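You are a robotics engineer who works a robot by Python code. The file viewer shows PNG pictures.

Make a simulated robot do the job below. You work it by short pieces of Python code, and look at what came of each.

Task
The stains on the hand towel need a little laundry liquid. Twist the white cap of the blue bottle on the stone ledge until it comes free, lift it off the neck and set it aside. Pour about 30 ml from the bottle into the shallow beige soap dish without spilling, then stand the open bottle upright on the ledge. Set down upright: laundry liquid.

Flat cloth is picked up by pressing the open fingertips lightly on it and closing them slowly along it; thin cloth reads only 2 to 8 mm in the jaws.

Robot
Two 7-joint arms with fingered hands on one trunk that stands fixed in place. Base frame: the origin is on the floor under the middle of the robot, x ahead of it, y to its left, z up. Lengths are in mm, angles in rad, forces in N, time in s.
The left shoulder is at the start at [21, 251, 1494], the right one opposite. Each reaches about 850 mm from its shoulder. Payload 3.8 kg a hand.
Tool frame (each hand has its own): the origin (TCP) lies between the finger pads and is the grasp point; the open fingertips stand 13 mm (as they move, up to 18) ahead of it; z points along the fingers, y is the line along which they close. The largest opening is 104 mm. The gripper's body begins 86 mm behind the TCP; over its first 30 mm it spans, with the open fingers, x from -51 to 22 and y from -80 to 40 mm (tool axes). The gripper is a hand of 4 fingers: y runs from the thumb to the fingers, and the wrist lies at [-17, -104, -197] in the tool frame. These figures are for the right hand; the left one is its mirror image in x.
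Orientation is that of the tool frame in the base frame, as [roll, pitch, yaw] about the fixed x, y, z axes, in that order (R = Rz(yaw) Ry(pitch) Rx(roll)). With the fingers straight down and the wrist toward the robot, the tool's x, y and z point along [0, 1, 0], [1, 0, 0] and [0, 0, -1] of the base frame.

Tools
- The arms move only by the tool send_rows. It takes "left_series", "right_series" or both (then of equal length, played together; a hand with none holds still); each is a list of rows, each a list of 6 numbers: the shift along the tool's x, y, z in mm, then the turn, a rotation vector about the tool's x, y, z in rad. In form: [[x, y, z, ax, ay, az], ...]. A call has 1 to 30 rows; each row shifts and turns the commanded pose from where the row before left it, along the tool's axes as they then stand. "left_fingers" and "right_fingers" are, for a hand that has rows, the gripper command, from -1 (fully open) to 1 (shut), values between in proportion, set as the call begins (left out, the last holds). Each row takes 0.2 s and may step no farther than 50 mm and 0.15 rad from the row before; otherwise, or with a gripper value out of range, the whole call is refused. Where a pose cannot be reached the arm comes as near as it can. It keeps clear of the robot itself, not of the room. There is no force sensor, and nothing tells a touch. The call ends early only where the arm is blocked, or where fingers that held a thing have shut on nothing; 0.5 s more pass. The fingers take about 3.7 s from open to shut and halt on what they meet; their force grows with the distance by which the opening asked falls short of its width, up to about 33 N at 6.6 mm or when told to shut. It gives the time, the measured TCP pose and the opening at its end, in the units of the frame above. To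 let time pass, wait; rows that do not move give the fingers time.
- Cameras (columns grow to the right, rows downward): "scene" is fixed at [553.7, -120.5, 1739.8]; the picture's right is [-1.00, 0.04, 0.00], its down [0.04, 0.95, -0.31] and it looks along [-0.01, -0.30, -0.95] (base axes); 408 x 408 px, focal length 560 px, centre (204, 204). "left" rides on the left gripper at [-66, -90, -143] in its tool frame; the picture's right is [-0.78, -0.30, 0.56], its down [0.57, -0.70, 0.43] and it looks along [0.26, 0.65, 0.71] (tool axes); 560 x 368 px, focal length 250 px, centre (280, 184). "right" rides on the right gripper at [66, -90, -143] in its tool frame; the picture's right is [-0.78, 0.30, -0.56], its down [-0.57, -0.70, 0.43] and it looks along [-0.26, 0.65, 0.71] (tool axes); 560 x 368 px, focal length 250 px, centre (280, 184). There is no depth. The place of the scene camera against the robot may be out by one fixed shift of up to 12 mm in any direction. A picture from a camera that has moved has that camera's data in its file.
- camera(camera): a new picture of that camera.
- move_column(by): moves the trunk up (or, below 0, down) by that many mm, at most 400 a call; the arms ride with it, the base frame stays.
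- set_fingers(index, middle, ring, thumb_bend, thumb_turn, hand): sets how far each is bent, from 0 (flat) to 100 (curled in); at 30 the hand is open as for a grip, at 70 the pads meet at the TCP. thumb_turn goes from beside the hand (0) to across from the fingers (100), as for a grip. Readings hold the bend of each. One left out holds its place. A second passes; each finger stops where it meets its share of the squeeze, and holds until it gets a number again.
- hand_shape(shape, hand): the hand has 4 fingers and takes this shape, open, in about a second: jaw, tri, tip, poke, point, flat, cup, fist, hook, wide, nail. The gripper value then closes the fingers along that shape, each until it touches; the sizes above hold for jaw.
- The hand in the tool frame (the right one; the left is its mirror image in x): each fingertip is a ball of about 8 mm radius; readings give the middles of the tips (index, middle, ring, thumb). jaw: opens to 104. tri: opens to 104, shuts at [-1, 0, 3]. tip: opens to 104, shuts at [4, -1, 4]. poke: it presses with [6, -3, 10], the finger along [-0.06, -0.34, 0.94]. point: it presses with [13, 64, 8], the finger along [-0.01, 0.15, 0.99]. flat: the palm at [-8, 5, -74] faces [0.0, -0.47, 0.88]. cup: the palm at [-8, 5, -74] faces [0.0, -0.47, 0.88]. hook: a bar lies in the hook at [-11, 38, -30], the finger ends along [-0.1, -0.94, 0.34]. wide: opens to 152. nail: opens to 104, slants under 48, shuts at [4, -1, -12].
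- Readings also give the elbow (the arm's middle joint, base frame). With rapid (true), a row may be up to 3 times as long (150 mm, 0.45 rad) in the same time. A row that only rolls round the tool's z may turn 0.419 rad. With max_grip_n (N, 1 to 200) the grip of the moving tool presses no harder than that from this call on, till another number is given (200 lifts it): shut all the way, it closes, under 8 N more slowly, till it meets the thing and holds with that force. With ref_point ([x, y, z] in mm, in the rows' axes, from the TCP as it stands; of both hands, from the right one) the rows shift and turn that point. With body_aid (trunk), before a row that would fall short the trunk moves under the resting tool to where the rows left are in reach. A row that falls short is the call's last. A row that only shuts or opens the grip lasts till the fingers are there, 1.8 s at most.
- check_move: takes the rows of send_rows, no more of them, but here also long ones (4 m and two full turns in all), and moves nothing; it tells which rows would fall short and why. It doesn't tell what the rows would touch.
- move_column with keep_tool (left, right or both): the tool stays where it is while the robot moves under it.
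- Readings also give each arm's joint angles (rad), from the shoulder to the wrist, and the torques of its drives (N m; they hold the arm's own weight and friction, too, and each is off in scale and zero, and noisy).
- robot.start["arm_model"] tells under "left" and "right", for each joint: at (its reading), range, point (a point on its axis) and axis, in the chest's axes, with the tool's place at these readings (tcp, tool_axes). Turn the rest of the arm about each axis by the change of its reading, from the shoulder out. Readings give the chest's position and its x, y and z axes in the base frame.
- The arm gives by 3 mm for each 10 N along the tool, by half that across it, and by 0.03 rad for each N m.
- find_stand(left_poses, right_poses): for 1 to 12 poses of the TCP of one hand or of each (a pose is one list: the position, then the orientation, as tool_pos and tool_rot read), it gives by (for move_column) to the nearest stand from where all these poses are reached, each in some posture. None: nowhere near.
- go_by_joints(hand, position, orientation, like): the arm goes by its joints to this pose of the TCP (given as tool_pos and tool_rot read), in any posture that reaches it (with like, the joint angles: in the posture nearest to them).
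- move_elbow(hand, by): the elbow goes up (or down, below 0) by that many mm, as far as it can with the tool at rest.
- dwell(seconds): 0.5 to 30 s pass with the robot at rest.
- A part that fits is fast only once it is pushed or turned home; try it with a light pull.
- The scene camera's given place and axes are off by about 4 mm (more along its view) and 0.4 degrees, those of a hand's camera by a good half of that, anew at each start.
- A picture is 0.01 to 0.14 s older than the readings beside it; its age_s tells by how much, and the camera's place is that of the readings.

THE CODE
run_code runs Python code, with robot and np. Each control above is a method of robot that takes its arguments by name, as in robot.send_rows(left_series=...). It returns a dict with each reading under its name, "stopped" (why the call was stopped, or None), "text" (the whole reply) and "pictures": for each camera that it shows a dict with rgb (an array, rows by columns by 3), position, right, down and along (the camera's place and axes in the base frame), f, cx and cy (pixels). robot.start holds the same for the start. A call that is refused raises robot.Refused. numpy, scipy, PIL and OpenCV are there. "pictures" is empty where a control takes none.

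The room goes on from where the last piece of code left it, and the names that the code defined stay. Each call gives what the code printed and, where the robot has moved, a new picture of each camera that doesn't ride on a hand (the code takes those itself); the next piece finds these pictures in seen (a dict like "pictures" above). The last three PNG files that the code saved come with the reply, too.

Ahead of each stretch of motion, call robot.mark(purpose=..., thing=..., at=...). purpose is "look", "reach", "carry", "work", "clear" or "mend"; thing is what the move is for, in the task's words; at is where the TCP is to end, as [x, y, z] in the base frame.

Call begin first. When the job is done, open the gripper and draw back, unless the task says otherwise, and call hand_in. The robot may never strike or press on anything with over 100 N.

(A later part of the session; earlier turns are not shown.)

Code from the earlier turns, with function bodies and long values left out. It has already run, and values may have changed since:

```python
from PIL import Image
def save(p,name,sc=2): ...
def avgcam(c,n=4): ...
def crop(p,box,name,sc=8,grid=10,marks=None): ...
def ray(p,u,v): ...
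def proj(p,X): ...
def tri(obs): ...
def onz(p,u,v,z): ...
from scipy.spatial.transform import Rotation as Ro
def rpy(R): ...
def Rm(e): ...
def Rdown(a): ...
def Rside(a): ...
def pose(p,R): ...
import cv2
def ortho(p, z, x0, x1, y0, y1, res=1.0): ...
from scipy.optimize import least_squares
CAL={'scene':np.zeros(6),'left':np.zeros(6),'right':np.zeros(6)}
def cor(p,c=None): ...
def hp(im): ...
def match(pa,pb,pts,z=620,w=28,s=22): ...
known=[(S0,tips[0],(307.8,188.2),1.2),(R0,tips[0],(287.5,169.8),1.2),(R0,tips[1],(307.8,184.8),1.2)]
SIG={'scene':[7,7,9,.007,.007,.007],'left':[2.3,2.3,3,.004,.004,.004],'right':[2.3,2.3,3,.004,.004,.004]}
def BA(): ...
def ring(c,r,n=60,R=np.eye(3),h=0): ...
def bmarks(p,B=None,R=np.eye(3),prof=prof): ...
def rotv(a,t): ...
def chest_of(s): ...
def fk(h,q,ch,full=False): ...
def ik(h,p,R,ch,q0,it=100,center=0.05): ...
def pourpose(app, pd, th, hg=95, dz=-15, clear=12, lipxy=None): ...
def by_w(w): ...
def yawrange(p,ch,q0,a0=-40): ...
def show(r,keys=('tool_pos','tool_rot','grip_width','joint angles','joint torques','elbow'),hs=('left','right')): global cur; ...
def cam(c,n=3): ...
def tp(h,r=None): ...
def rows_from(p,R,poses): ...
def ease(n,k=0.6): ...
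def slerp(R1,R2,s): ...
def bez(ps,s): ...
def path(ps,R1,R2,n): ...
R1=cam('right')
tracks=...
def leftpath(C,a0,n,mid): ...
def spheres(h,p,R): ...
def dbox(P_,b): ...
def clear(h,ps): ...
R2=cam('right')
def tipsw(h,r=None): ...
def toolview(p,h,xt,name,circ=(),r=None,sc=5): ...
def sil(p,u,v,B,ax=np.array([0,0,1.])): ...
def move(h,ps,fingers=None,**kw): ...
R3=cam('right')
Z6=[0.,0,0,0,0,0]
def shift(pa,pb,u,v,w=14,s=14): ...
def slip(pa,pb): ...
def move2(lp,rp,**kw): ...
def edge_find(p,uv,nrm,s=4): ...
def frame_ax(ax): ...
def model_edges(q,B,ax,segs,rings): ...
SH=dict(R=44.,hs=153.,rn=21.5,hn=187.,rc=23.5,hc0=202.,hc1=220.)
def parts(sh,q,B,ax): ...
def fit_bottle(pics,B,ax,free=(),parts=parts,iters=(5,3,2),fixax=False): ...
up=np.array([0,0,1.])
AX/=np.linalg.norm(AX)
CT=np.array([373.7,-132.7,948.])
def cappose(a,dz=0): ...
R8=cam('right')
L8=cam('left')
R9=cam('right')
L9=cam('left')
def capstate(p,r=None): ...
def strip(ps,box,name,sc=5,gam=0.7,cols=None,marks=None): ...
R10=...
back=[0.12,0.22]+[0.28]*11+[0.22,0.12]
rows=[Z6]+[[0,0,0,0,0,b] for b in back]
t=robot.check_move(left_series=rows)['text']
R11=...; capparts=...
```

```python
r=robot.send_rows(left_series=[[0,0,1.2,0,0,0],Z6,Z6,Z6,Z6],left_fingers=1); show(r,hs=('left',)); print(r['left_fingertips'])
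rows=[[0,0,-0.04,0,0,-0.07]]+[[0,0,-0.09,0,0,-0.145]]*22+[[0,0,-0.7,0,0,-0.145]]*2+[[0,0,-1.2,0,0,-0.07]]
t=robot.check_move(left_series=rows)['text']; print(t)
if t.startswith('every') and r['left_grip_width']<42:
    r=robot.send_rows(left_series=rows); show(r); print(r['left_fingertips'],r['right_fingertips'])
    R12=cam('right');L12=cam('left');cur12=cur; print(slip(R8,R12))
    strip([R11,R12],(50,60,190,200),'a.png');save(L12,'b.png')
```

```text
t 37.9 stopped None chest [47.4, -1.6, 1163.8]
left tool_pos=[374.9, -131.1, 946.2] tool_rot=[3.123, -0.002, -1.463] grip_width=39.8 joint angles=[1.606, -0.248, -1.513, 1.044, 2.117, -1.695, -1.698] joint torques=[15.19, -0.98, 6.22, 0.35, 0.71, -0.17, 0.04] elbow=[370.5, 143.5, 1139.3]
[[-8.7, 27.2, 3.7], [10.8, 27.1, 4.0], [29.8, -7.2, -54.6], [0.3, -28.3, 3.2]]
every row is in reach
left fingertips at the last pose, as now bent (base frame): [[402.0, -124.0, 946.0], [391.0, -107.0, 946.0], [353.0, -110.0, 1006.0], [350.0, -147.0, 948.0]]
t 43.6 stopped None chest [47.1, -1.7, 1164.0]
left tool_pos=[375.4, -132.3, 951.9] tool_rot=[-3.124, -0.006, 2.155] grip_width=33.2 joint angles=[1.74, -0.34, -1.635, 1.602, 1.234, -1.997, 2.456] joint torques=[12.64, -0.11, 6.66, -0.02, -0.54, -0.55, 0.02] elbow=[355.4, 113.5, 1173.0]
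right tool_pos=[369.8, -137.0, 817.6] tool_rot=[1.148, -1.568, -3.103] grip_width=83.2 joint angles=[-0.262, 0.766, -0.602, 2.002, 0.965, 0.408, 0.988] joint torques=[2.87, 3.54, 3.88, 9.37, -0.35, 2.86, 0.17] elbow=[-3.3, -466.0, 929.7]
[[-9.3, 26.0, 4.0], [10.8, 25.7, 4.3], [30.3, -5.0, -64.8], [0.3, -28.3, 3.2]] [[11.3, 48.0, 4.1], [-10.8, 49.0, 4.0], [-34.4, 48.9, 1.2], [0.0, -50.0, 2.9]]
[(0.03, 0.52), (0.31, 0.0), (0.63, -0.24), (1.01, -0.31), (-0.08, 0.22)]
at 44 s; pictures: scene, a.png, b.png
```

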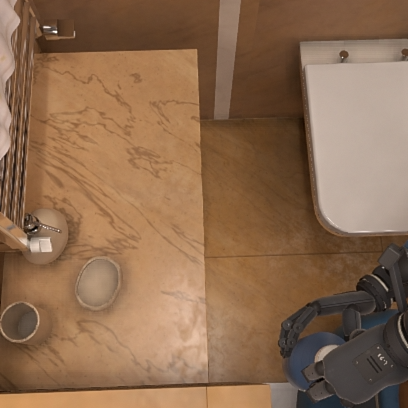

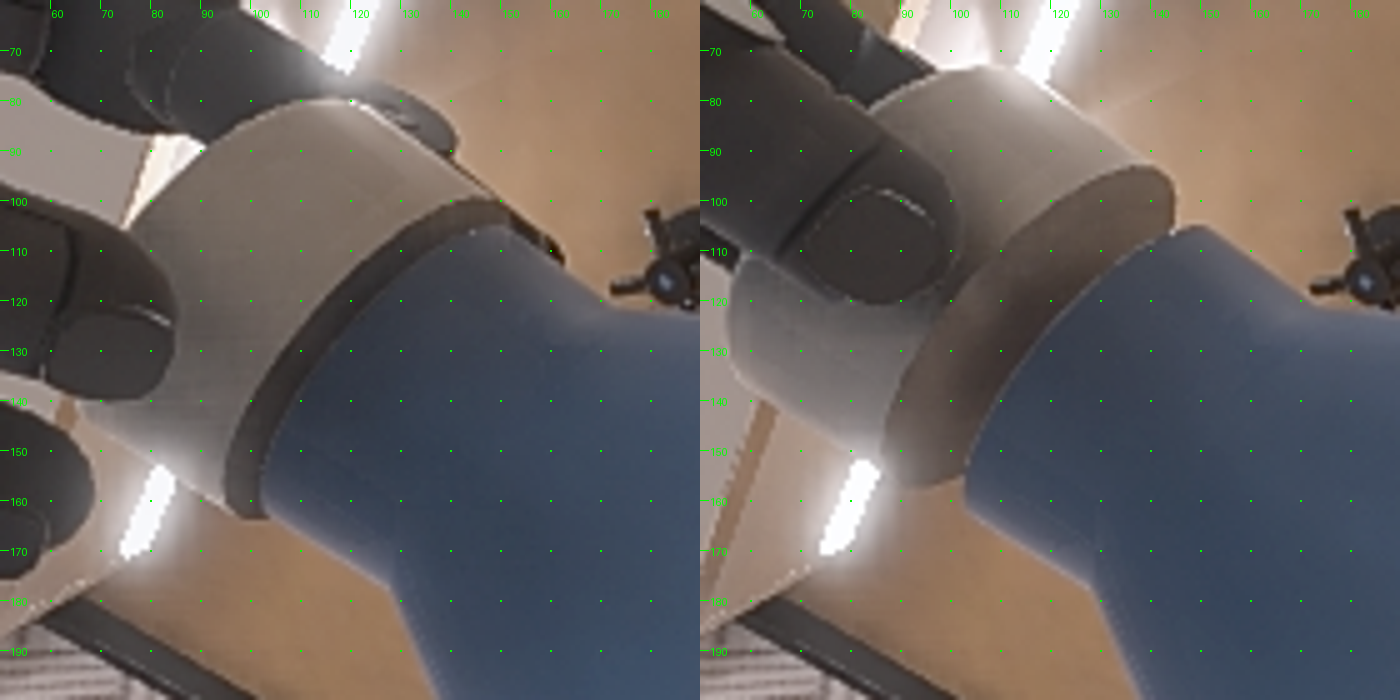

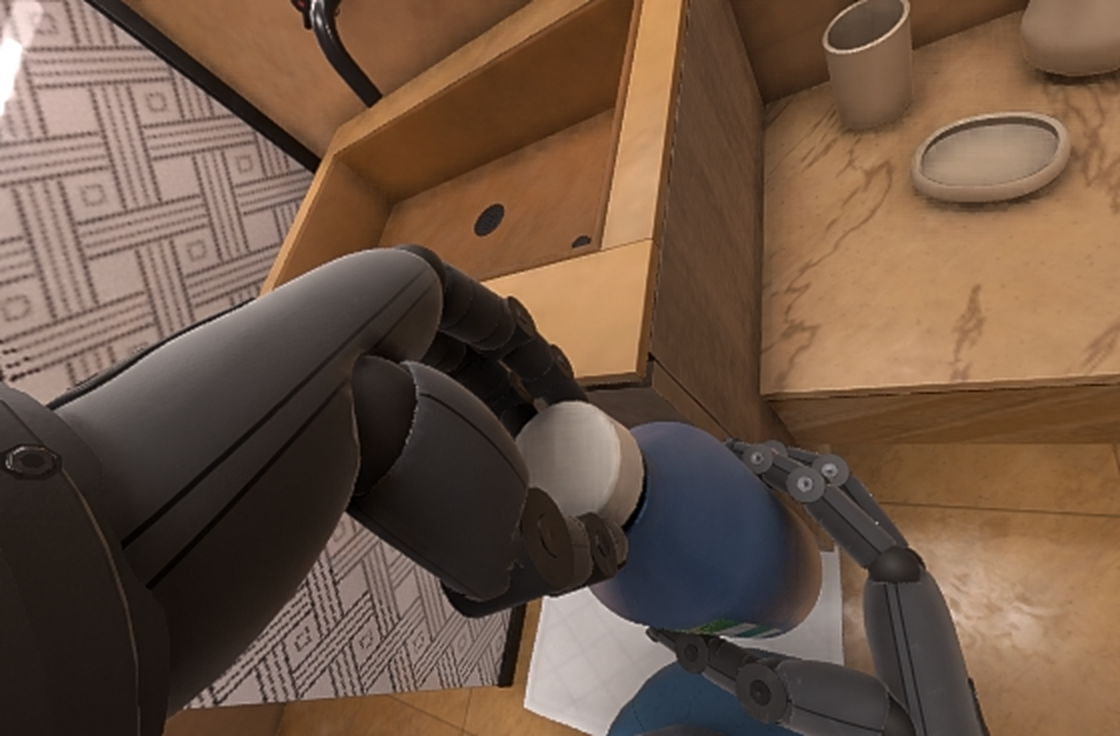

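```python
pl,Rl=tp('left'); CP=np.array([500,-50,879.]); RCP=Rdown(-10)
ps=[(bez([pl,pl+[0,0,45],CP+[-10,-5,100],CP+[0,0,16]],s),slerp(Rl,RCP,s)) for s in ease(12,.7)]
t=robot.check_move(left_series=rows_from(pl,Rl,ps+[(CP,RCP)]))['text']; print(t,clear('left',ps))
if t.startswith('every'):
    robot.mark(purpose='carry',thing='white cap',at=[500,-50,879])
    move('left',ps); print(cur['left_fingertips'])
    R13=cam('right');L13=cam('left',6);S13=cam('scene');cur13=cur
    save(L13,'a.png');save(R13,'b.png')
```

```text
every row is in reach
left fingertips at the last pose, as now bent (base frame): [[524.0, -62.0, 874.0], [527.0, -43.0, 874.0], [500.0, -19.0, 942.0], [471.0, -44.0, 875.0]] {'vanity': 14, 'ledge': 269, 'rail': 365, 'disp': 364, 'wall': 580}
t 46.5 stopped None chest [48.4, -2.0, 1164.2]
left tool_pos=[499.3, -49.8, 893.7] tool_rot=[3.14, 0.003, 1.391] grip_width=33.7 joint angles=[1.721, 0.169, -1.827, 1.812, 0.867, -1.306, 1.642] joint torques=[15.09, 0.45, 7.38, -0.26, -0.82, 0.01, 0.09] elbow=[387.3, 277.6, 1170.6]
  err [-0.7  0.2 -1.3] [-0.003 -0.001 -0.005]
[[-9.3, 27.8, 3.8], [10.8, 25.7, 4.3], [30.3, -5.0, -64.8], [-1.0, -27.6, 2.9]]
at 46 s; pictures: scene, a.png, b.png
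```

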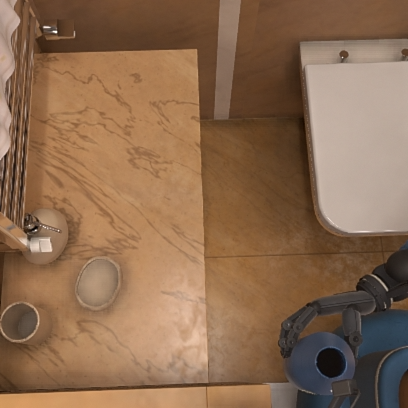

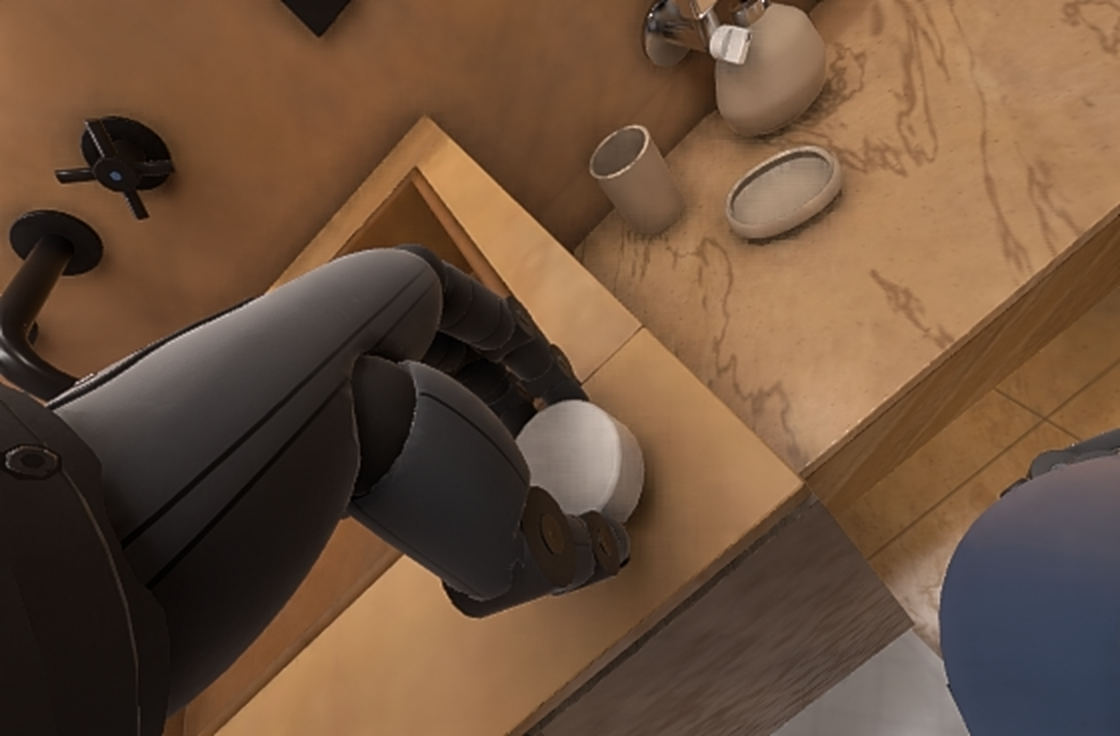

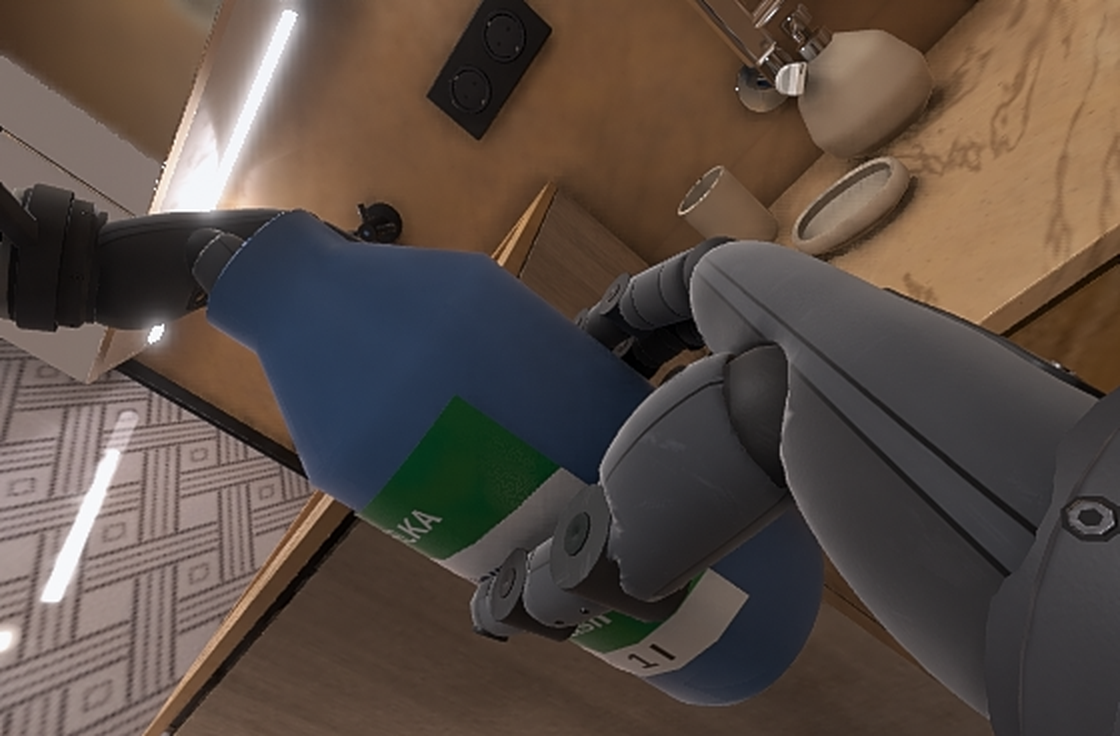

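```python
strip([L13],(280,60,440,260),'a.png',6,gam=1);strip([L12],(290,40,550,210),'b.png',5,gam=1)
S13=cam('scene',10)
strip([S13],(300,335,360,395),'c.png',14,gam=0.4)
```

```text
at 46 s; pictures: a.png, b.png, c.png
```

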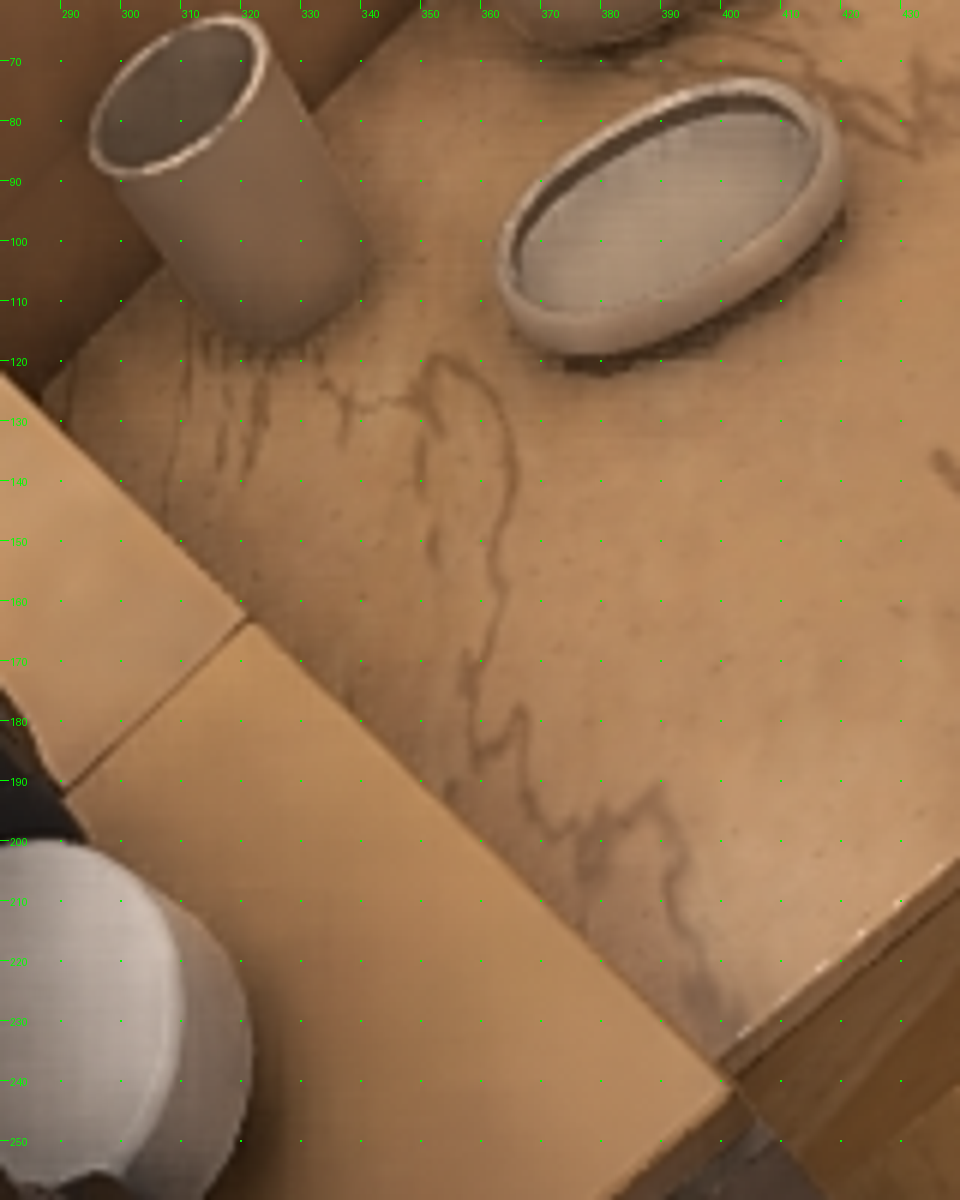

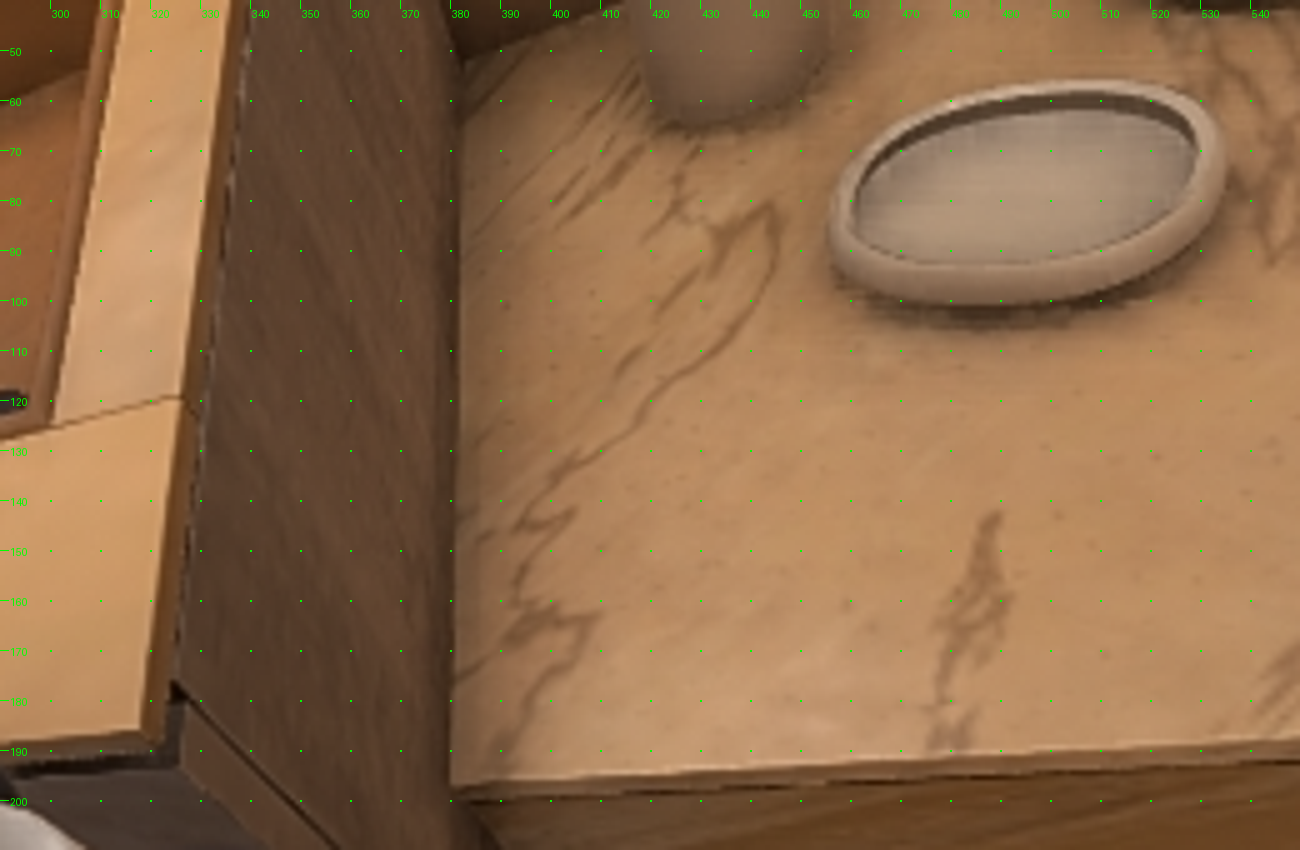

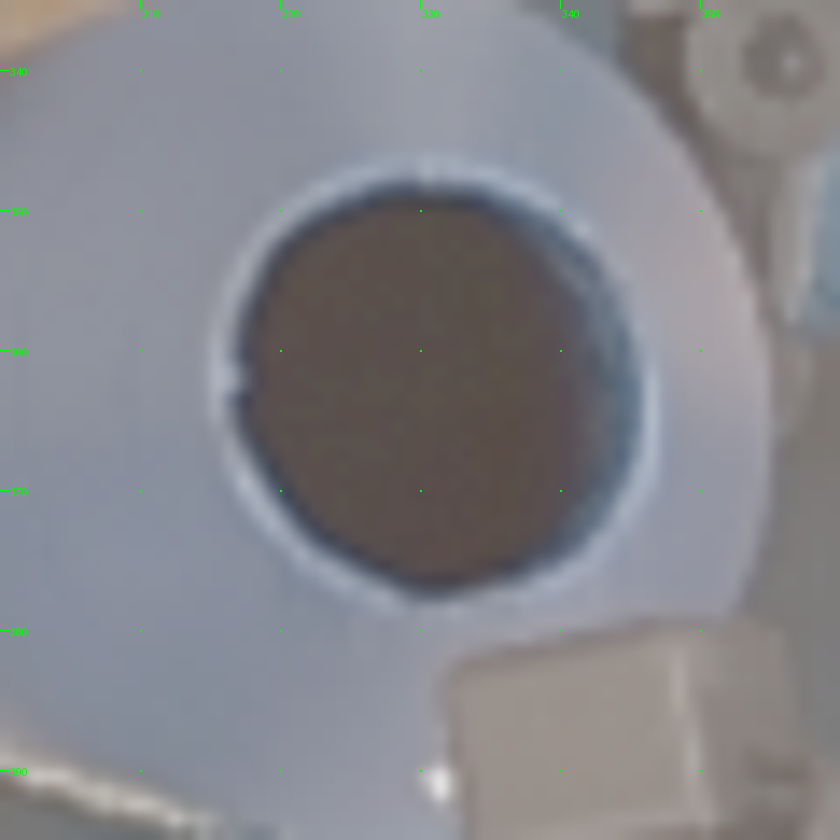

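```python
tracks[-7][0].extend([(L13,401.8,241.0),(L12,317.8,185.7)]);tracks[-6][0].extend([(L13,321.4,162.8),(L12,325.7,118.8)])
tracks[-8][0].append((L13,309.6,75.8))
for i in(-7,-6): print(*tri([(cor(p),u,v) for p,u,v in tracks[i][0]]))
pts=[(775,-225),(730,-195),(640,-160),(660,-580),(635,-550),(720,-450),(670,-450),(800,-160),(740,-550),(600,-290),(590,-400),(720,-400)]
d={}
for p in (L12,L13,R13,R1,R2,R3):
    for m in match(S13,p,pts,z=612,w=24,s=12):
        if m[1]>0.85: d.setdefault(m[0],[(S13,*m[2])]).append((p,*m[3])); print(m[0],round(m[1],2),m[4],end=' | ')
    print()
tracks=[(o,'ledge',0.35) for o in d.values()]+tracks
```

```text
[ 454.203 -105.22   862.868] [array([-0.5, -0.3]), array([0. , 0.3]), array([-0.8, -0.6]), array([ 0.4, -0.9]), array([-0. ,  0.3])]
[ 547.892 -105.5    863.08 ] [array([-0.1,  0.7]), array([ 0.1, -0.1]), array([ 0. , -0.5]), array([ 0.6, -0.6]), array([0.3, 0.5])]
(775, -225) 0.97 (0.1, 1.3) | (730, -195) 0.93 (0.4, 1.3) | (800, -160) 0.95 (0.1, 1.1) | 
(775, -225) 0.96 (-0.3, 2.2) | (730, -195) 0.94 (-0.1, 1.9) | (720, -450) 0.99 (0.3, 2.4) | (670, -450) 0.99 (0.3, 2.3) | (800, -160) 0.93 (-0.4, 1.9) | (590, -400) 0.96 (0.0, 2.0) | (720, -400) 0.98 (0.3, 2.3) | 
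(720, -450) 0.98 (-1.6, 5.3) | (720, -400) 0.97 (-1.0, 4.3) | 
(775, -225) 0.89 (-1.1, 0.1) | 

(660, -580) 0.99 (2.3, 3.2) | (635, -550) 0.98 (2.1, 2.7) |
at 46 s; pictures: none, as the robot has not moved
```

```python
def BA2():
    names=list(CAL); pics=[]
    for o,_,_ in tracks:
        for p,u,v in o:
            if p['name']!='scene' and not any(p is q for q in pics): pics.append(p)
    idx={id(p):i for i,p in enumerate(pics)}; n=len(pics)
    X0=np.array([tri([(cor(p),u,v) for p,u,v in o])[0] for o,_,_ in tracks])
    groups={}
    for j,(o,k,s) in enumerate(tracks):
        for p,u,v in o: groups.setdefault(id(p),[p,[],[],[]]); g=groups[id(p)]; g[1].append(j); g[2].append((u,v)); g[3].append(s)
    led=[j for j,t in enumerate(tracks) if t[1]=='ledge']
    def f(x):
        C={nm:x[6*i:6*i+6] for i,nm in enumerate(names)}; z=x[18]; D=x[19:19+6*n].reshape(-1,6); X=x[19+6*n:].reshape(-1,3)
        r=[C[nm]/SIG[nm] for nm in names]+[(D/[.6,.6,.6,.002,.002,.002]).ravel(),(X[led,2]-z)/.1]
        for p,j,uv,s in groups.values():
            c=C[p['name']]+(D[idx[id(p)]] if id(p) in idx else 0)
            r.append(((proj(cor(p,c),X[j])-uv)/np.array(s)[:,None]).ravel())
        for p,Xk,uv,s in known: r.append((proj(cor(p,C[p['name']]),Xk)[0]-uv)/s)
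        return np.concatenate(r)
    so=least_squares(f,np.concatenate([*[CAL[nm] for nm in names],[612],np.zeros(6*n),X0.ravel()]),x_scale='jac')
    for i,nm in enumerate(names): CAL[nm]=so.x[6*i:6*i+6]
    for p,dd in zip(pics,so.x[19:19+6*n].reshape(-1,6)): p['d']=dd
    sd=np.sqrt(np.diag(np.linalg.inv(so.jac.T@so.jac)))
    print('cost',so.cost,len(so.fun)-len(so.x),'ledge z',so.x[18],sd[18]); print(CAL)
    return so.x[18],so.x[19+6*n:].reshape(-1,3),sd[19+6*n:].reshape(-1,3)
def cor(p,c=None):
    c=CAL[p['name']]+p.get('d',0) if c is None else c
    A=np.stack([p['right'],p['down'],p['along']],1)
    B=A@Ro.from_rotvec(c[3:]).as_matrix()
    q=dict(p); q['position']=p['position']+A@c[:3]; q['right'],q['down'],q['along']=B.T
    return q
ZL,X,sd=BA2(); print(np.hstack([X,sd])[-9:])
pl,Rl=tp('left')
B,a,_,mk=fit_bottle([cor(L13)],pl+[0,0,3.3-SH['hc1']],up,parts=capparts,fixax=True); print('cap bottom',B+a*SH['hc0'],'rel',B+a*SH['hc0']-pl)
```

```text
cost 19.52279436918818 111 ledge z 611.0401916747534 1.2058451881147871
{'scene': array([ 1.224,  3.566, -0.727, -0.008,  0.   , -0.008]), 'left': array([-0.764,  1.376,  2.062, -0.   ,  0.002,  0.   ]), 'right': array([-0.498,  0.854,  2.211, -0.001, -0.003, -0.003])}
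[[ 612.058 -321.535  830.264    1.192    0.807    1.36 ]
 [ 877.094 -225.45   716.359    1.93     1.056    1.665]
 [ 453.577 -104.645  863.15     0.898    0.851    1.246]
 [ 547.48  -104.671  863.771    1.084    0.849    1.207]
 [ 540.083 -843.384  611.04     1.921    2.629    1.21 ]
 [ 567.13  -325.931  747.615    1.269    0.605    0.83 ]
 [ 566.241 -326.324  642.324    1.562    0.739    1.454]
 [ 567.438 -326.279  713.905    1.252    0.593    0.87 ]
 [ 566.789 -326.445  690.474    1.312    0.602    0.957]]
  med res 0.25 39
cap bottom [496.978 -49.606 882.505] rel [ -2.322   0.194 -11.195]
at 46 s; pictures: none, as the robot has not moved
```

```python
pl,Rl=tp('left'); CP=np.array([500.5,-50,875.6])
move('left',[(pl+(CP-pl)*s,RCP) for s in (.35,.7,.9,1)]); print(cur['left_fingertips'])
L14=cam('left')
robot.mark(purpose='clear',thing='white cap',at=[490,-50,940])
r=robot.send_rows(left_series=[Z6],left_fingers=-0.35); show(r,hs=('left',))
L15=cam('left')
strip([L13,L14,L15],(240,180,350,300),'a.png',4,gam=.8)
```

```text
t 47.8 stopped None chest [47.9, -1.8, 1164.3]
left tool_pos=[501.3, -50.0, 876.4] tool_rot=[3.139, 0.001, 1.402] grip_width=33.4 joint angles=[1.688, 0.161, -1.843, 1.791, 0.833, -1.299, 1.656] joint torques=[13.57, 0.22, 5.85, -0.08, -0.38, 0.05, 0.05] elbow=[387.8, 273.8, 1154.0]
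  err [0.8 0.  0.8] [-0.001 -0.002  0.006]
[[-9.3, 27.8, 3.8], [10.8, 25.7, 4.3], [30.3, -5.0, -64.8], [-1.0, -27.6, 2.9]]
t 50.5 stopped None chest [47.6, -0.1, 1164.7]
left tool_pos=[501.0, -50.5, 876.6] tool_rot=[3.137, 0.002, 1.401] grip_width=46.3 joint angles=[1.688, 0.161, -1.843, 1.791, 0.833, -1.297, 1.656] joint torques=[12.96, 0.63, 5.15, -0.14, -0.37, -0.09, 0.03] elbow=[384.6, 275.1, 1152.4]
at 51 s; pictures: scene, a.png
```

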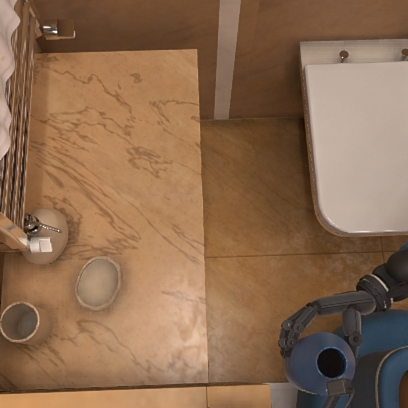

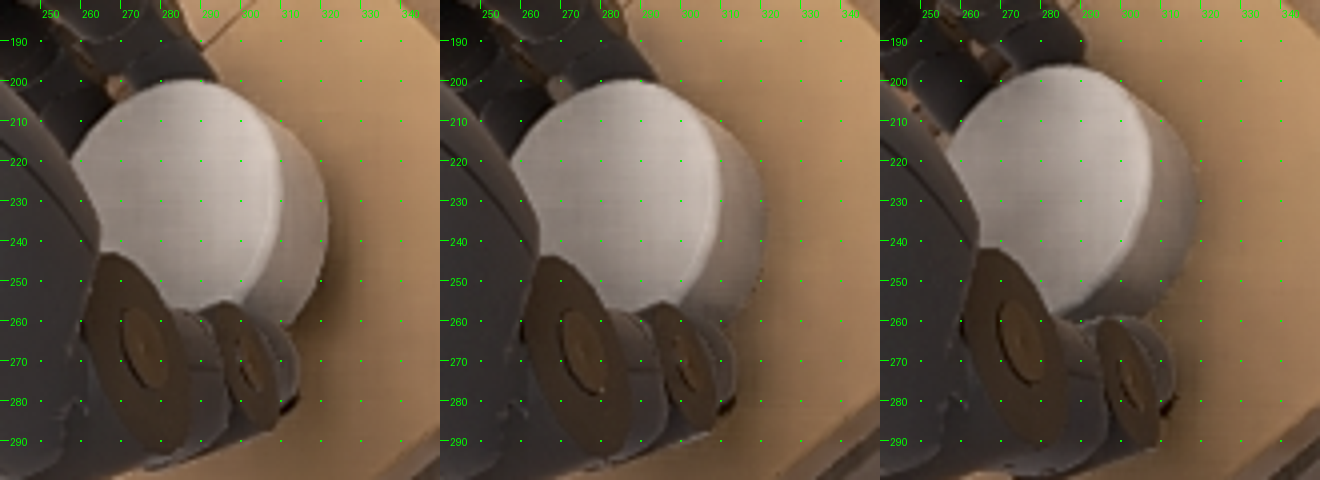

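```python
print(cur['left_fingertips'],cur['left_bend'])
pl,Rl=tp('left')
move('left',[(pl+[0,0,z],Rl) for z in (1.5,3,4.5,7,12,22)],fingers=-0.5); print(cur['left_fingertips'])
L16=cam('left'); save(L16,'a.png')
```

```text
[[-9.7, 33.2, 4.0], [10.9, 33.6, 2.6], [30.0, -6.9, -56.8], [-0.2, -23.8, 2.2]] [50.0, 50.0, 97.0, 55.0, 100.0]
t 52.4 stopped None chest [48.7, -1.9, 1162.4]
left tool_pos=[500.7, -50.4, 897.1] tool_rot=[3.141, 0.0, 1.4] grip_width=80.5 joint angles=[1.744, 0.164, -1.826, 1.81, 0.89, -1.311, 1.648] joint torques=[15.66, 0.46, 7.62, -0.16, -0.66, -0.05, 0.02] elbow=[388.1, 274.2, 1172.6]
  err [-0.3  0.1 -1.5] [ 0.003  0.004 -0.001]
[[-10.8, 47.2, 3.2], [11.2, 46.8, 4.3], [30.1, -7.2, -53.8], [-0.4, -47.9, 1.9]]
at 52 s; pictures: scene, a.png
```

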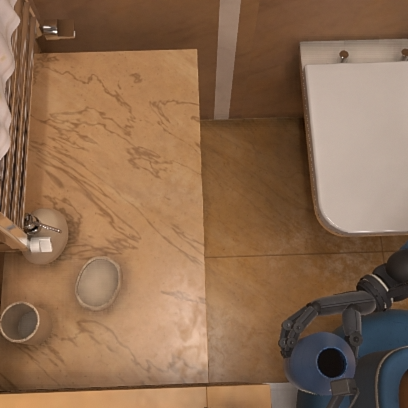

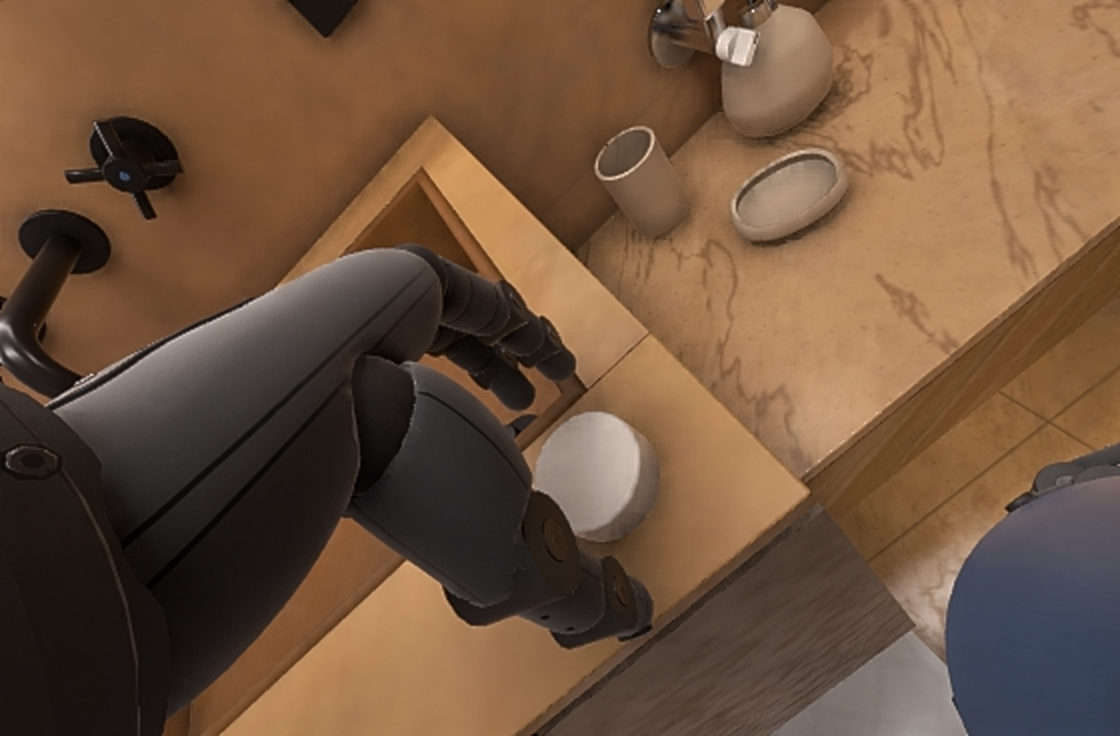

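```python
S16=cam('scene',10);L16=cam('left',10);R16=cam('right',10);cur16=cur
strip([S16],(68,248,128,318),'a.png',14,gam=1);strip([R16],(388,70,464,136),'b.png',14,gam=1);strip([L16],(358,68,432,128),'c.png',14,gam=1)
```

```text
at 52 s; pictures: a.png, b.png, c.png
```

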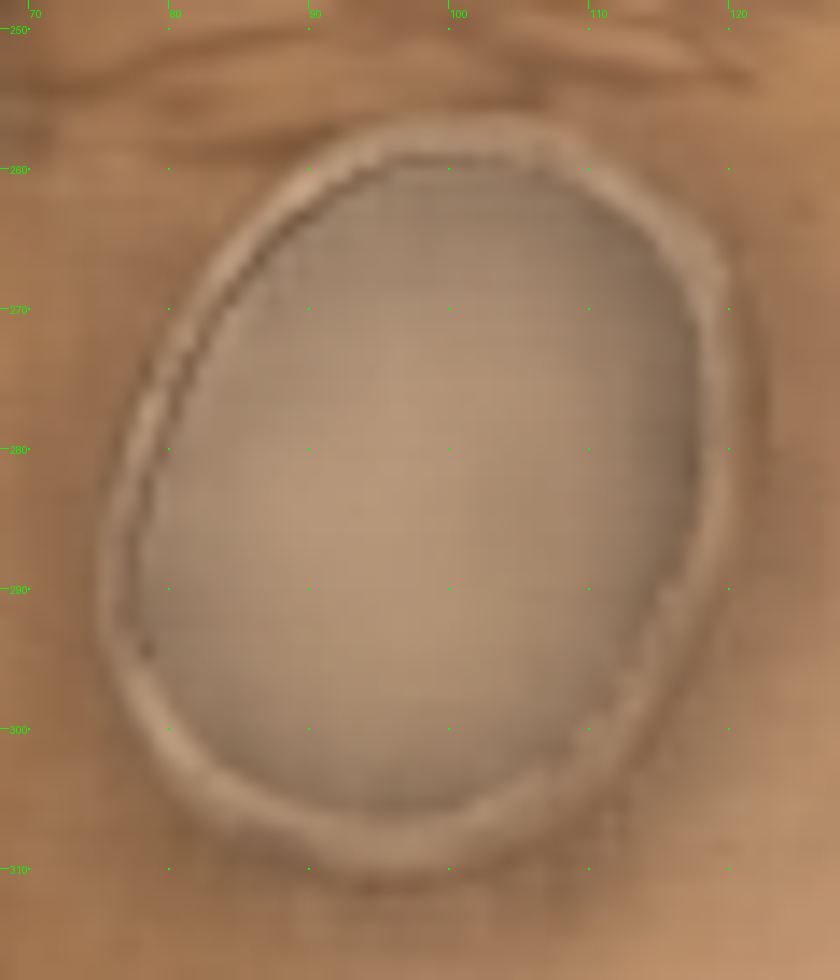

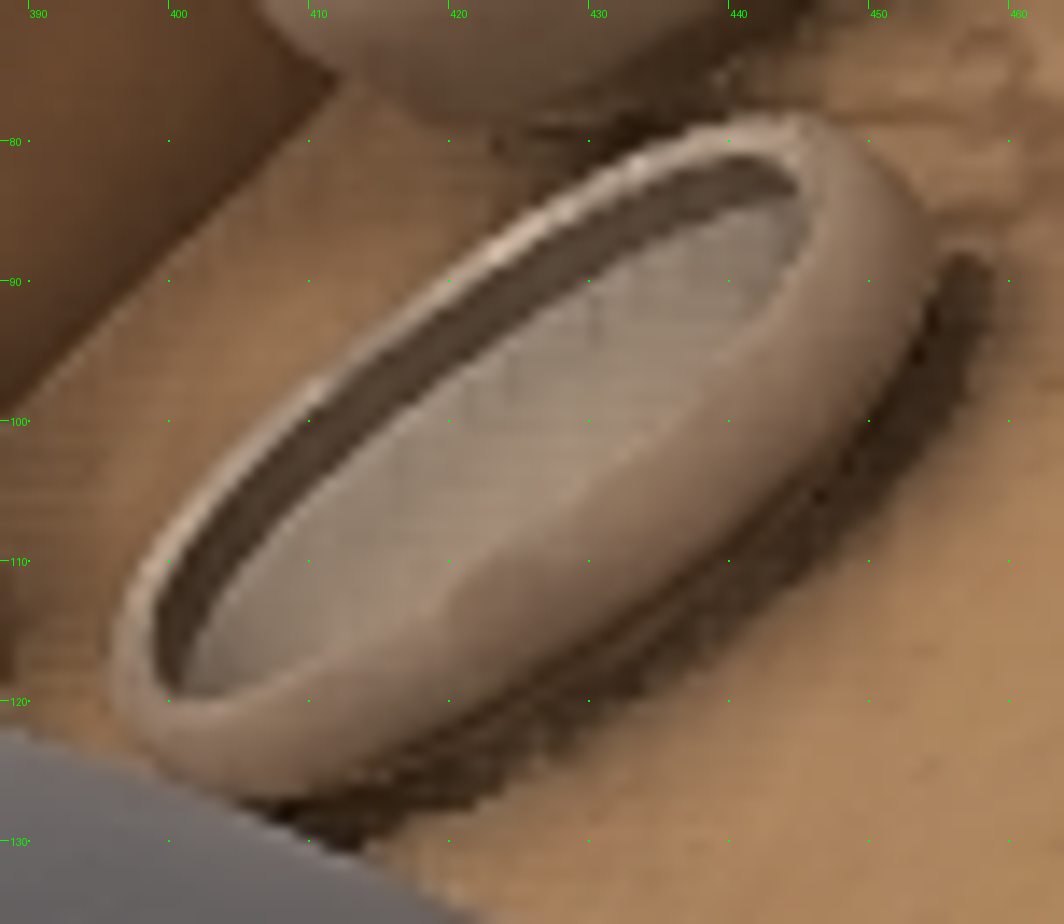

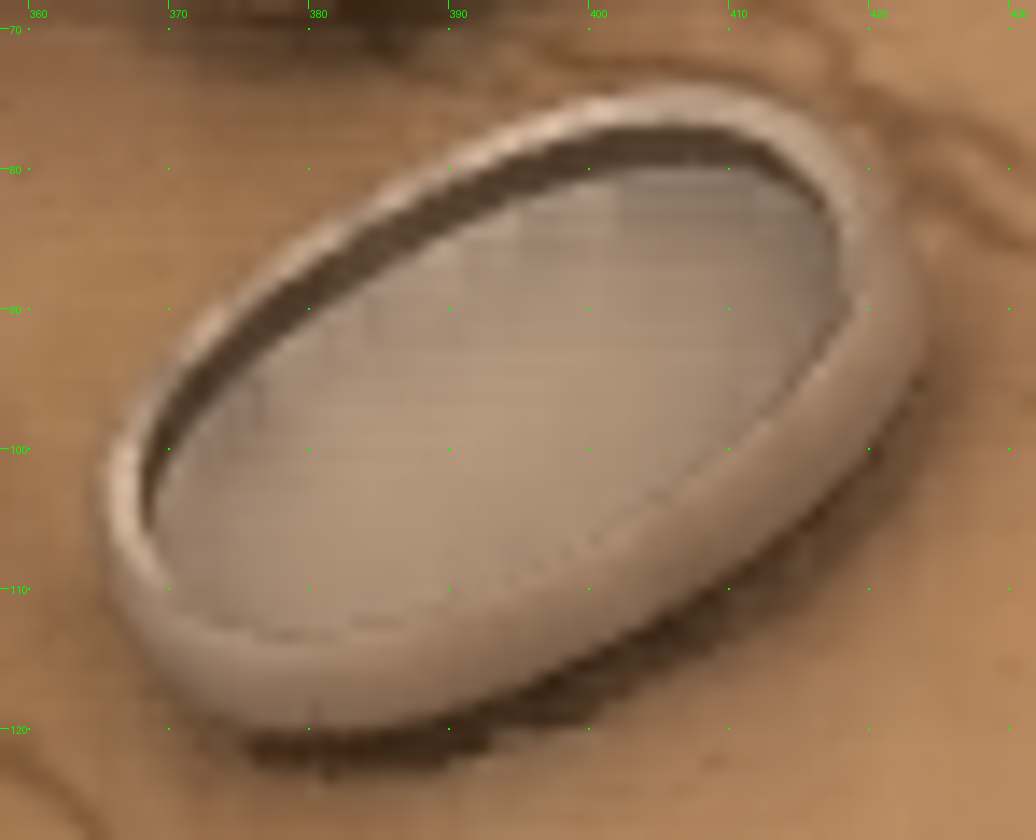

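```python
R16['d']=R13['d']
rimobs=[(S16,[(100,259.0),(95,259.5),(90,262.3),(85,268),(81,275),(78.2,283),(77.3,290),(78.3,295),(82,301),(88,305),(95,306.5),(102,305),(109,300.5),(113,294.5),(116.5,287.5),(118,280),(117.6,270.5),(113,264),(107,260.3)]),
(R16,[(399,115),(401,110),(405,105.3),(410,100.3),(420,91.9),(430,84.9),(435,82.4),(440,81.1),(444,82.3),(446,86),(443,92),(431,103.5),(420,111.5),(410,117.3),(403,119.8)]),
(L16,[(368,103),(370,97),(375,91.3),(380,87.7),(390,81.7),(400,77.6),(406,76.8),(412,77.9),(417,82),(418.5,89),(410,100),(400,107.7),(390,112),(380,113.5),(372,111.5)])]
flobs=[(R16,[(401.3,118),(403.5,112),(410,104.7),(420,96.4),(430,89.4),(440,84.7)]),(L16,[(370.5,100),(375,94.6),(380,90.7),(390,84.6),(400,80.6),(407,79.7),(413,80.7)])]
def dres(P_,x):
    c,s=np.cos(x[4]),np.sin(x[4]); d=P_[:,:2]-x[:2]; u=d@[c,s];v=d@[-s,c]
    return ((np.abs(u/x[2])**x[6]+np.abs(v/x[3])**x[6])**(1/x[6])-1)*np.hypot(u,v)
def dring(x,z,n=80,off=0):
    t=np.linspace(0,2*np.pi,n,endpoint=False); u=(x[2]+off)*np.sign(np.cos(t))*np.abs(np.cos(t))**(2/x[6]); v=(x[3]+off)*np.sign(np.sin(t))*np.abs(np.sin(t))**(2/x[6]); c,s=np.cos(x[4]),np.sin(x[4])
    return np.stack([x[0]+c*u-s*v,x[1]+s*u+c*v,np.full(n,z)],1)
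def f(x):
    return np.concatenate([dres(np.array([onz(cor(p),u,v,z) for u,v in uv]),x) for ob,z in((rimobs,x[5]),(flobs,x[7])) for p,uv in ob])
so=least_squares(f,[752,-306,48,38,1.2,630,2,622]); DX=so.x; print(DX,np.std(so.fun)); print(so.fun.round(1))
rg=dring(DX,0,400); print('area',cv2.contourArea(rg[:,:2].astype(np.float32)))
# bottle interior model
hh=np.arange(2.25,200.5,.5); rin=np.interp(hh,[0,SH['hs'],SH['hn'],201],[SH['R'],SH['R'],SH['rn'],SH['rn']])-1.6
def vol(th,head=0):
    th=np.radians(th); zl=200.5*np.cos(th)-20*np.sin(th)+head
    u=np.clip((hh*np.cos(th)-zl)/np.sin(th)/rin,-1,1); return (rin**2*(np.arccos(u)-u*np.sqrt(1-u*u))).sum()*.5/1000
for th in range(40,92,4): print(th,round(vol(th)),round(vol(th-.5)-vol(th+.5),1),'ml/deg',round(vol(th,1)-vol(th),1),'ml/mm')
```

```text
[ 753.427 -305.375   47.081   37.544    1.245  636.189    2.331  628.235] 1.0132535879959332
[-0.3 -0.  -0.6 -1.4 -0.9 -0.5 -0.1 -0.4 -0.5  0.2  0.2 -0.3  0.7  0.4  1.5  0.7  0.8 -0.4 -0.1 -0.4 -0.9 -2.6 -2.6 -0.9  0.7  0.6 -0.1 -0.8  0.5 -0.2 -2.1
 -2.  -1.9 -0.4  0.7  1.3  1.3  0.4  0.1  0.7  0.5  0.2 -0.  -0.2 -0.9  1.6  0.8 -0.3  0.8 -0.  -0.2 -1.3 -1.3 -0.7 -0.7  2.1  2.   1.4  1.   0.8  0.4  0.6]
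area 5854.701160698198
40 937 2.3 ml/deg 3.1 ml/mm
44 926 3.1 ml/deg 3.7 ml/mm
48 912 3.9 ml/deg 4.4 ml/mm
52 894 4.9 ml/deg 5.1 ml/mm
56 872 6.2 ml/deg 5.9 ml/mm
60 844 8.0 ml/deg 6.9 ml/mm
64 807 10.6 ml/deg 8.2 ml/mm
68 757 14.8 ml/deg 9.9 ml/mm
72 684 22.1 ml/deg 12.4 ml/mm
76 582 27.5 ml/deg 14.3 ml/mm
80 469 28.8 ml/deg 14.7 ml/mm
84 354 28.4 ml/deg 14.4 ml/mm
88 244 26.6 ml/deg 13.6 ml/mm
at 52 s; pictures: none, as the robot has not moved
```

```python
pr,Rr_=tp('right');pl,Rl=tp('left')
n=9
rp=[(bez([pr,pr+[15,-50,-10],[440,-232,780]],s),slerp(Rr_,Rside(60),s)) for s in ease(n,.9)]
lp=[(bez([pl,pl+[0,0,45],[510,-60,945]],s),slerp(Rl,Rdown(-30),s)) for s in ease(n,.6)]
t=robot.check_move(left_series=rows_from(pl,Rl,lp),right_series=rows_from(pr,Rr_,rp))['text']; print(t,clear('right',rp))
if t.count('every row')==2:
    robot.mark(purpose='carry',thing='blue bottle of laundry liquid',at=[665,-394,690])
    move2(lp,rp,left_fingers=-1)
    L17=cam('left',10);R17=cam('right');S17=cam('scene');cur17=cur; print(slip(R8,R17))
    save(L17,'a.png')
    pr,Rr_=tp('right'); u,v=proj(cor(L17),pr+113*Rr_[:,0]+4*Rr_[:,2])[0].astype(int)
    strip([L17],(u-45,v-40,min(560,u+45),v+40),'b.png',11,gam=.45)
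```

```text
every row is in reach
left fingertips at the last pose, as now bent (base frame): [[545.0, -92.0, 942.0], [556.0, -73.0, 942.0], [519.0, -30.0, 1000.0], [468.0, -35.0, 943.0]]
right fingertips at the last pose, as now bent (base frame): [[483.0, -253.0, 790.0], [484.0, -254.0, 768.0], [482.0, -257.0, 745.0], [398.0, -206.0, 779.0]] {'vanity': 50, 'ledge': 127, 'rail': 327, 'disp': 298, 'wall': 446}
at 52 s; pictures: scene
```

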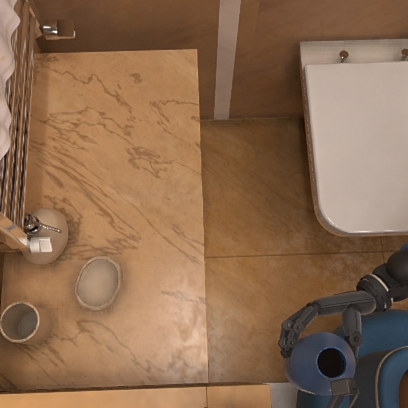

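```python
robot.mark(purpose='carry',thing='blue bottle of laundry liquid',at=[665,-394,690])
move2(lp,rp,left_fingers=-1)
L17=cam('left',10);R17=cam('right');S17=cam('scene');cur17=cur; print(slip(R8,R17))
save(L17,'a.png')
pr,Rr_=tp('right'); u,v=proj(cor(L17),pr+113*Rr_[:,0]+4*Rr_[:,2])[0].astype(int)
strip([L17],(u-45,v-40,min(560,u+45),v+40),'b.png',11,gam=.45)
print(robot.camera(camera='scene')['text'])
```

```text
t 54.7 stopped None chest [48.9, -0.8, 1163.0]
left tool_pos=[511.3, -59.4, 945.6] tool_rot=[-3.141, -0.003, 1.047] grip_width=102.9 joint angles=[1.82, 0.239, -1.766, 1.791, 1.045, -1.091, 1.216] joint torques=[15.65, -0.11, 7.89, -0.57, -0.65, 0.19, 0.12] elbow=[381.6, 299.2, 1200.9]
right tool_pos=[438.9, -233.1, 778.3] tool_rot=[-2.063, -1.565, -0.025] grip_width=84.1 joint angles=[-0.106, 0.834, -0.614, 1.723, 0.949, 0.548, 1.236] joint torques=[4.15, 5.5, 5.92, 7.81, -0.19, 3.03, 0.1] elbow=[37.6, -476.1, 933.4]
  err left [1.3 0.6 0.6] [ 0.003 -0.001 -0.   ]
  err right [-1.1 -1.1 -1.7] [0.    0.006 0.006]
[(0.12, 0.45), (0.52, 0.15), (0.74, -0.32), (0.27, -0.76), (-8.52, -11.29)]
taken
at 55 s; pictures: scene, a.png, b.png
```

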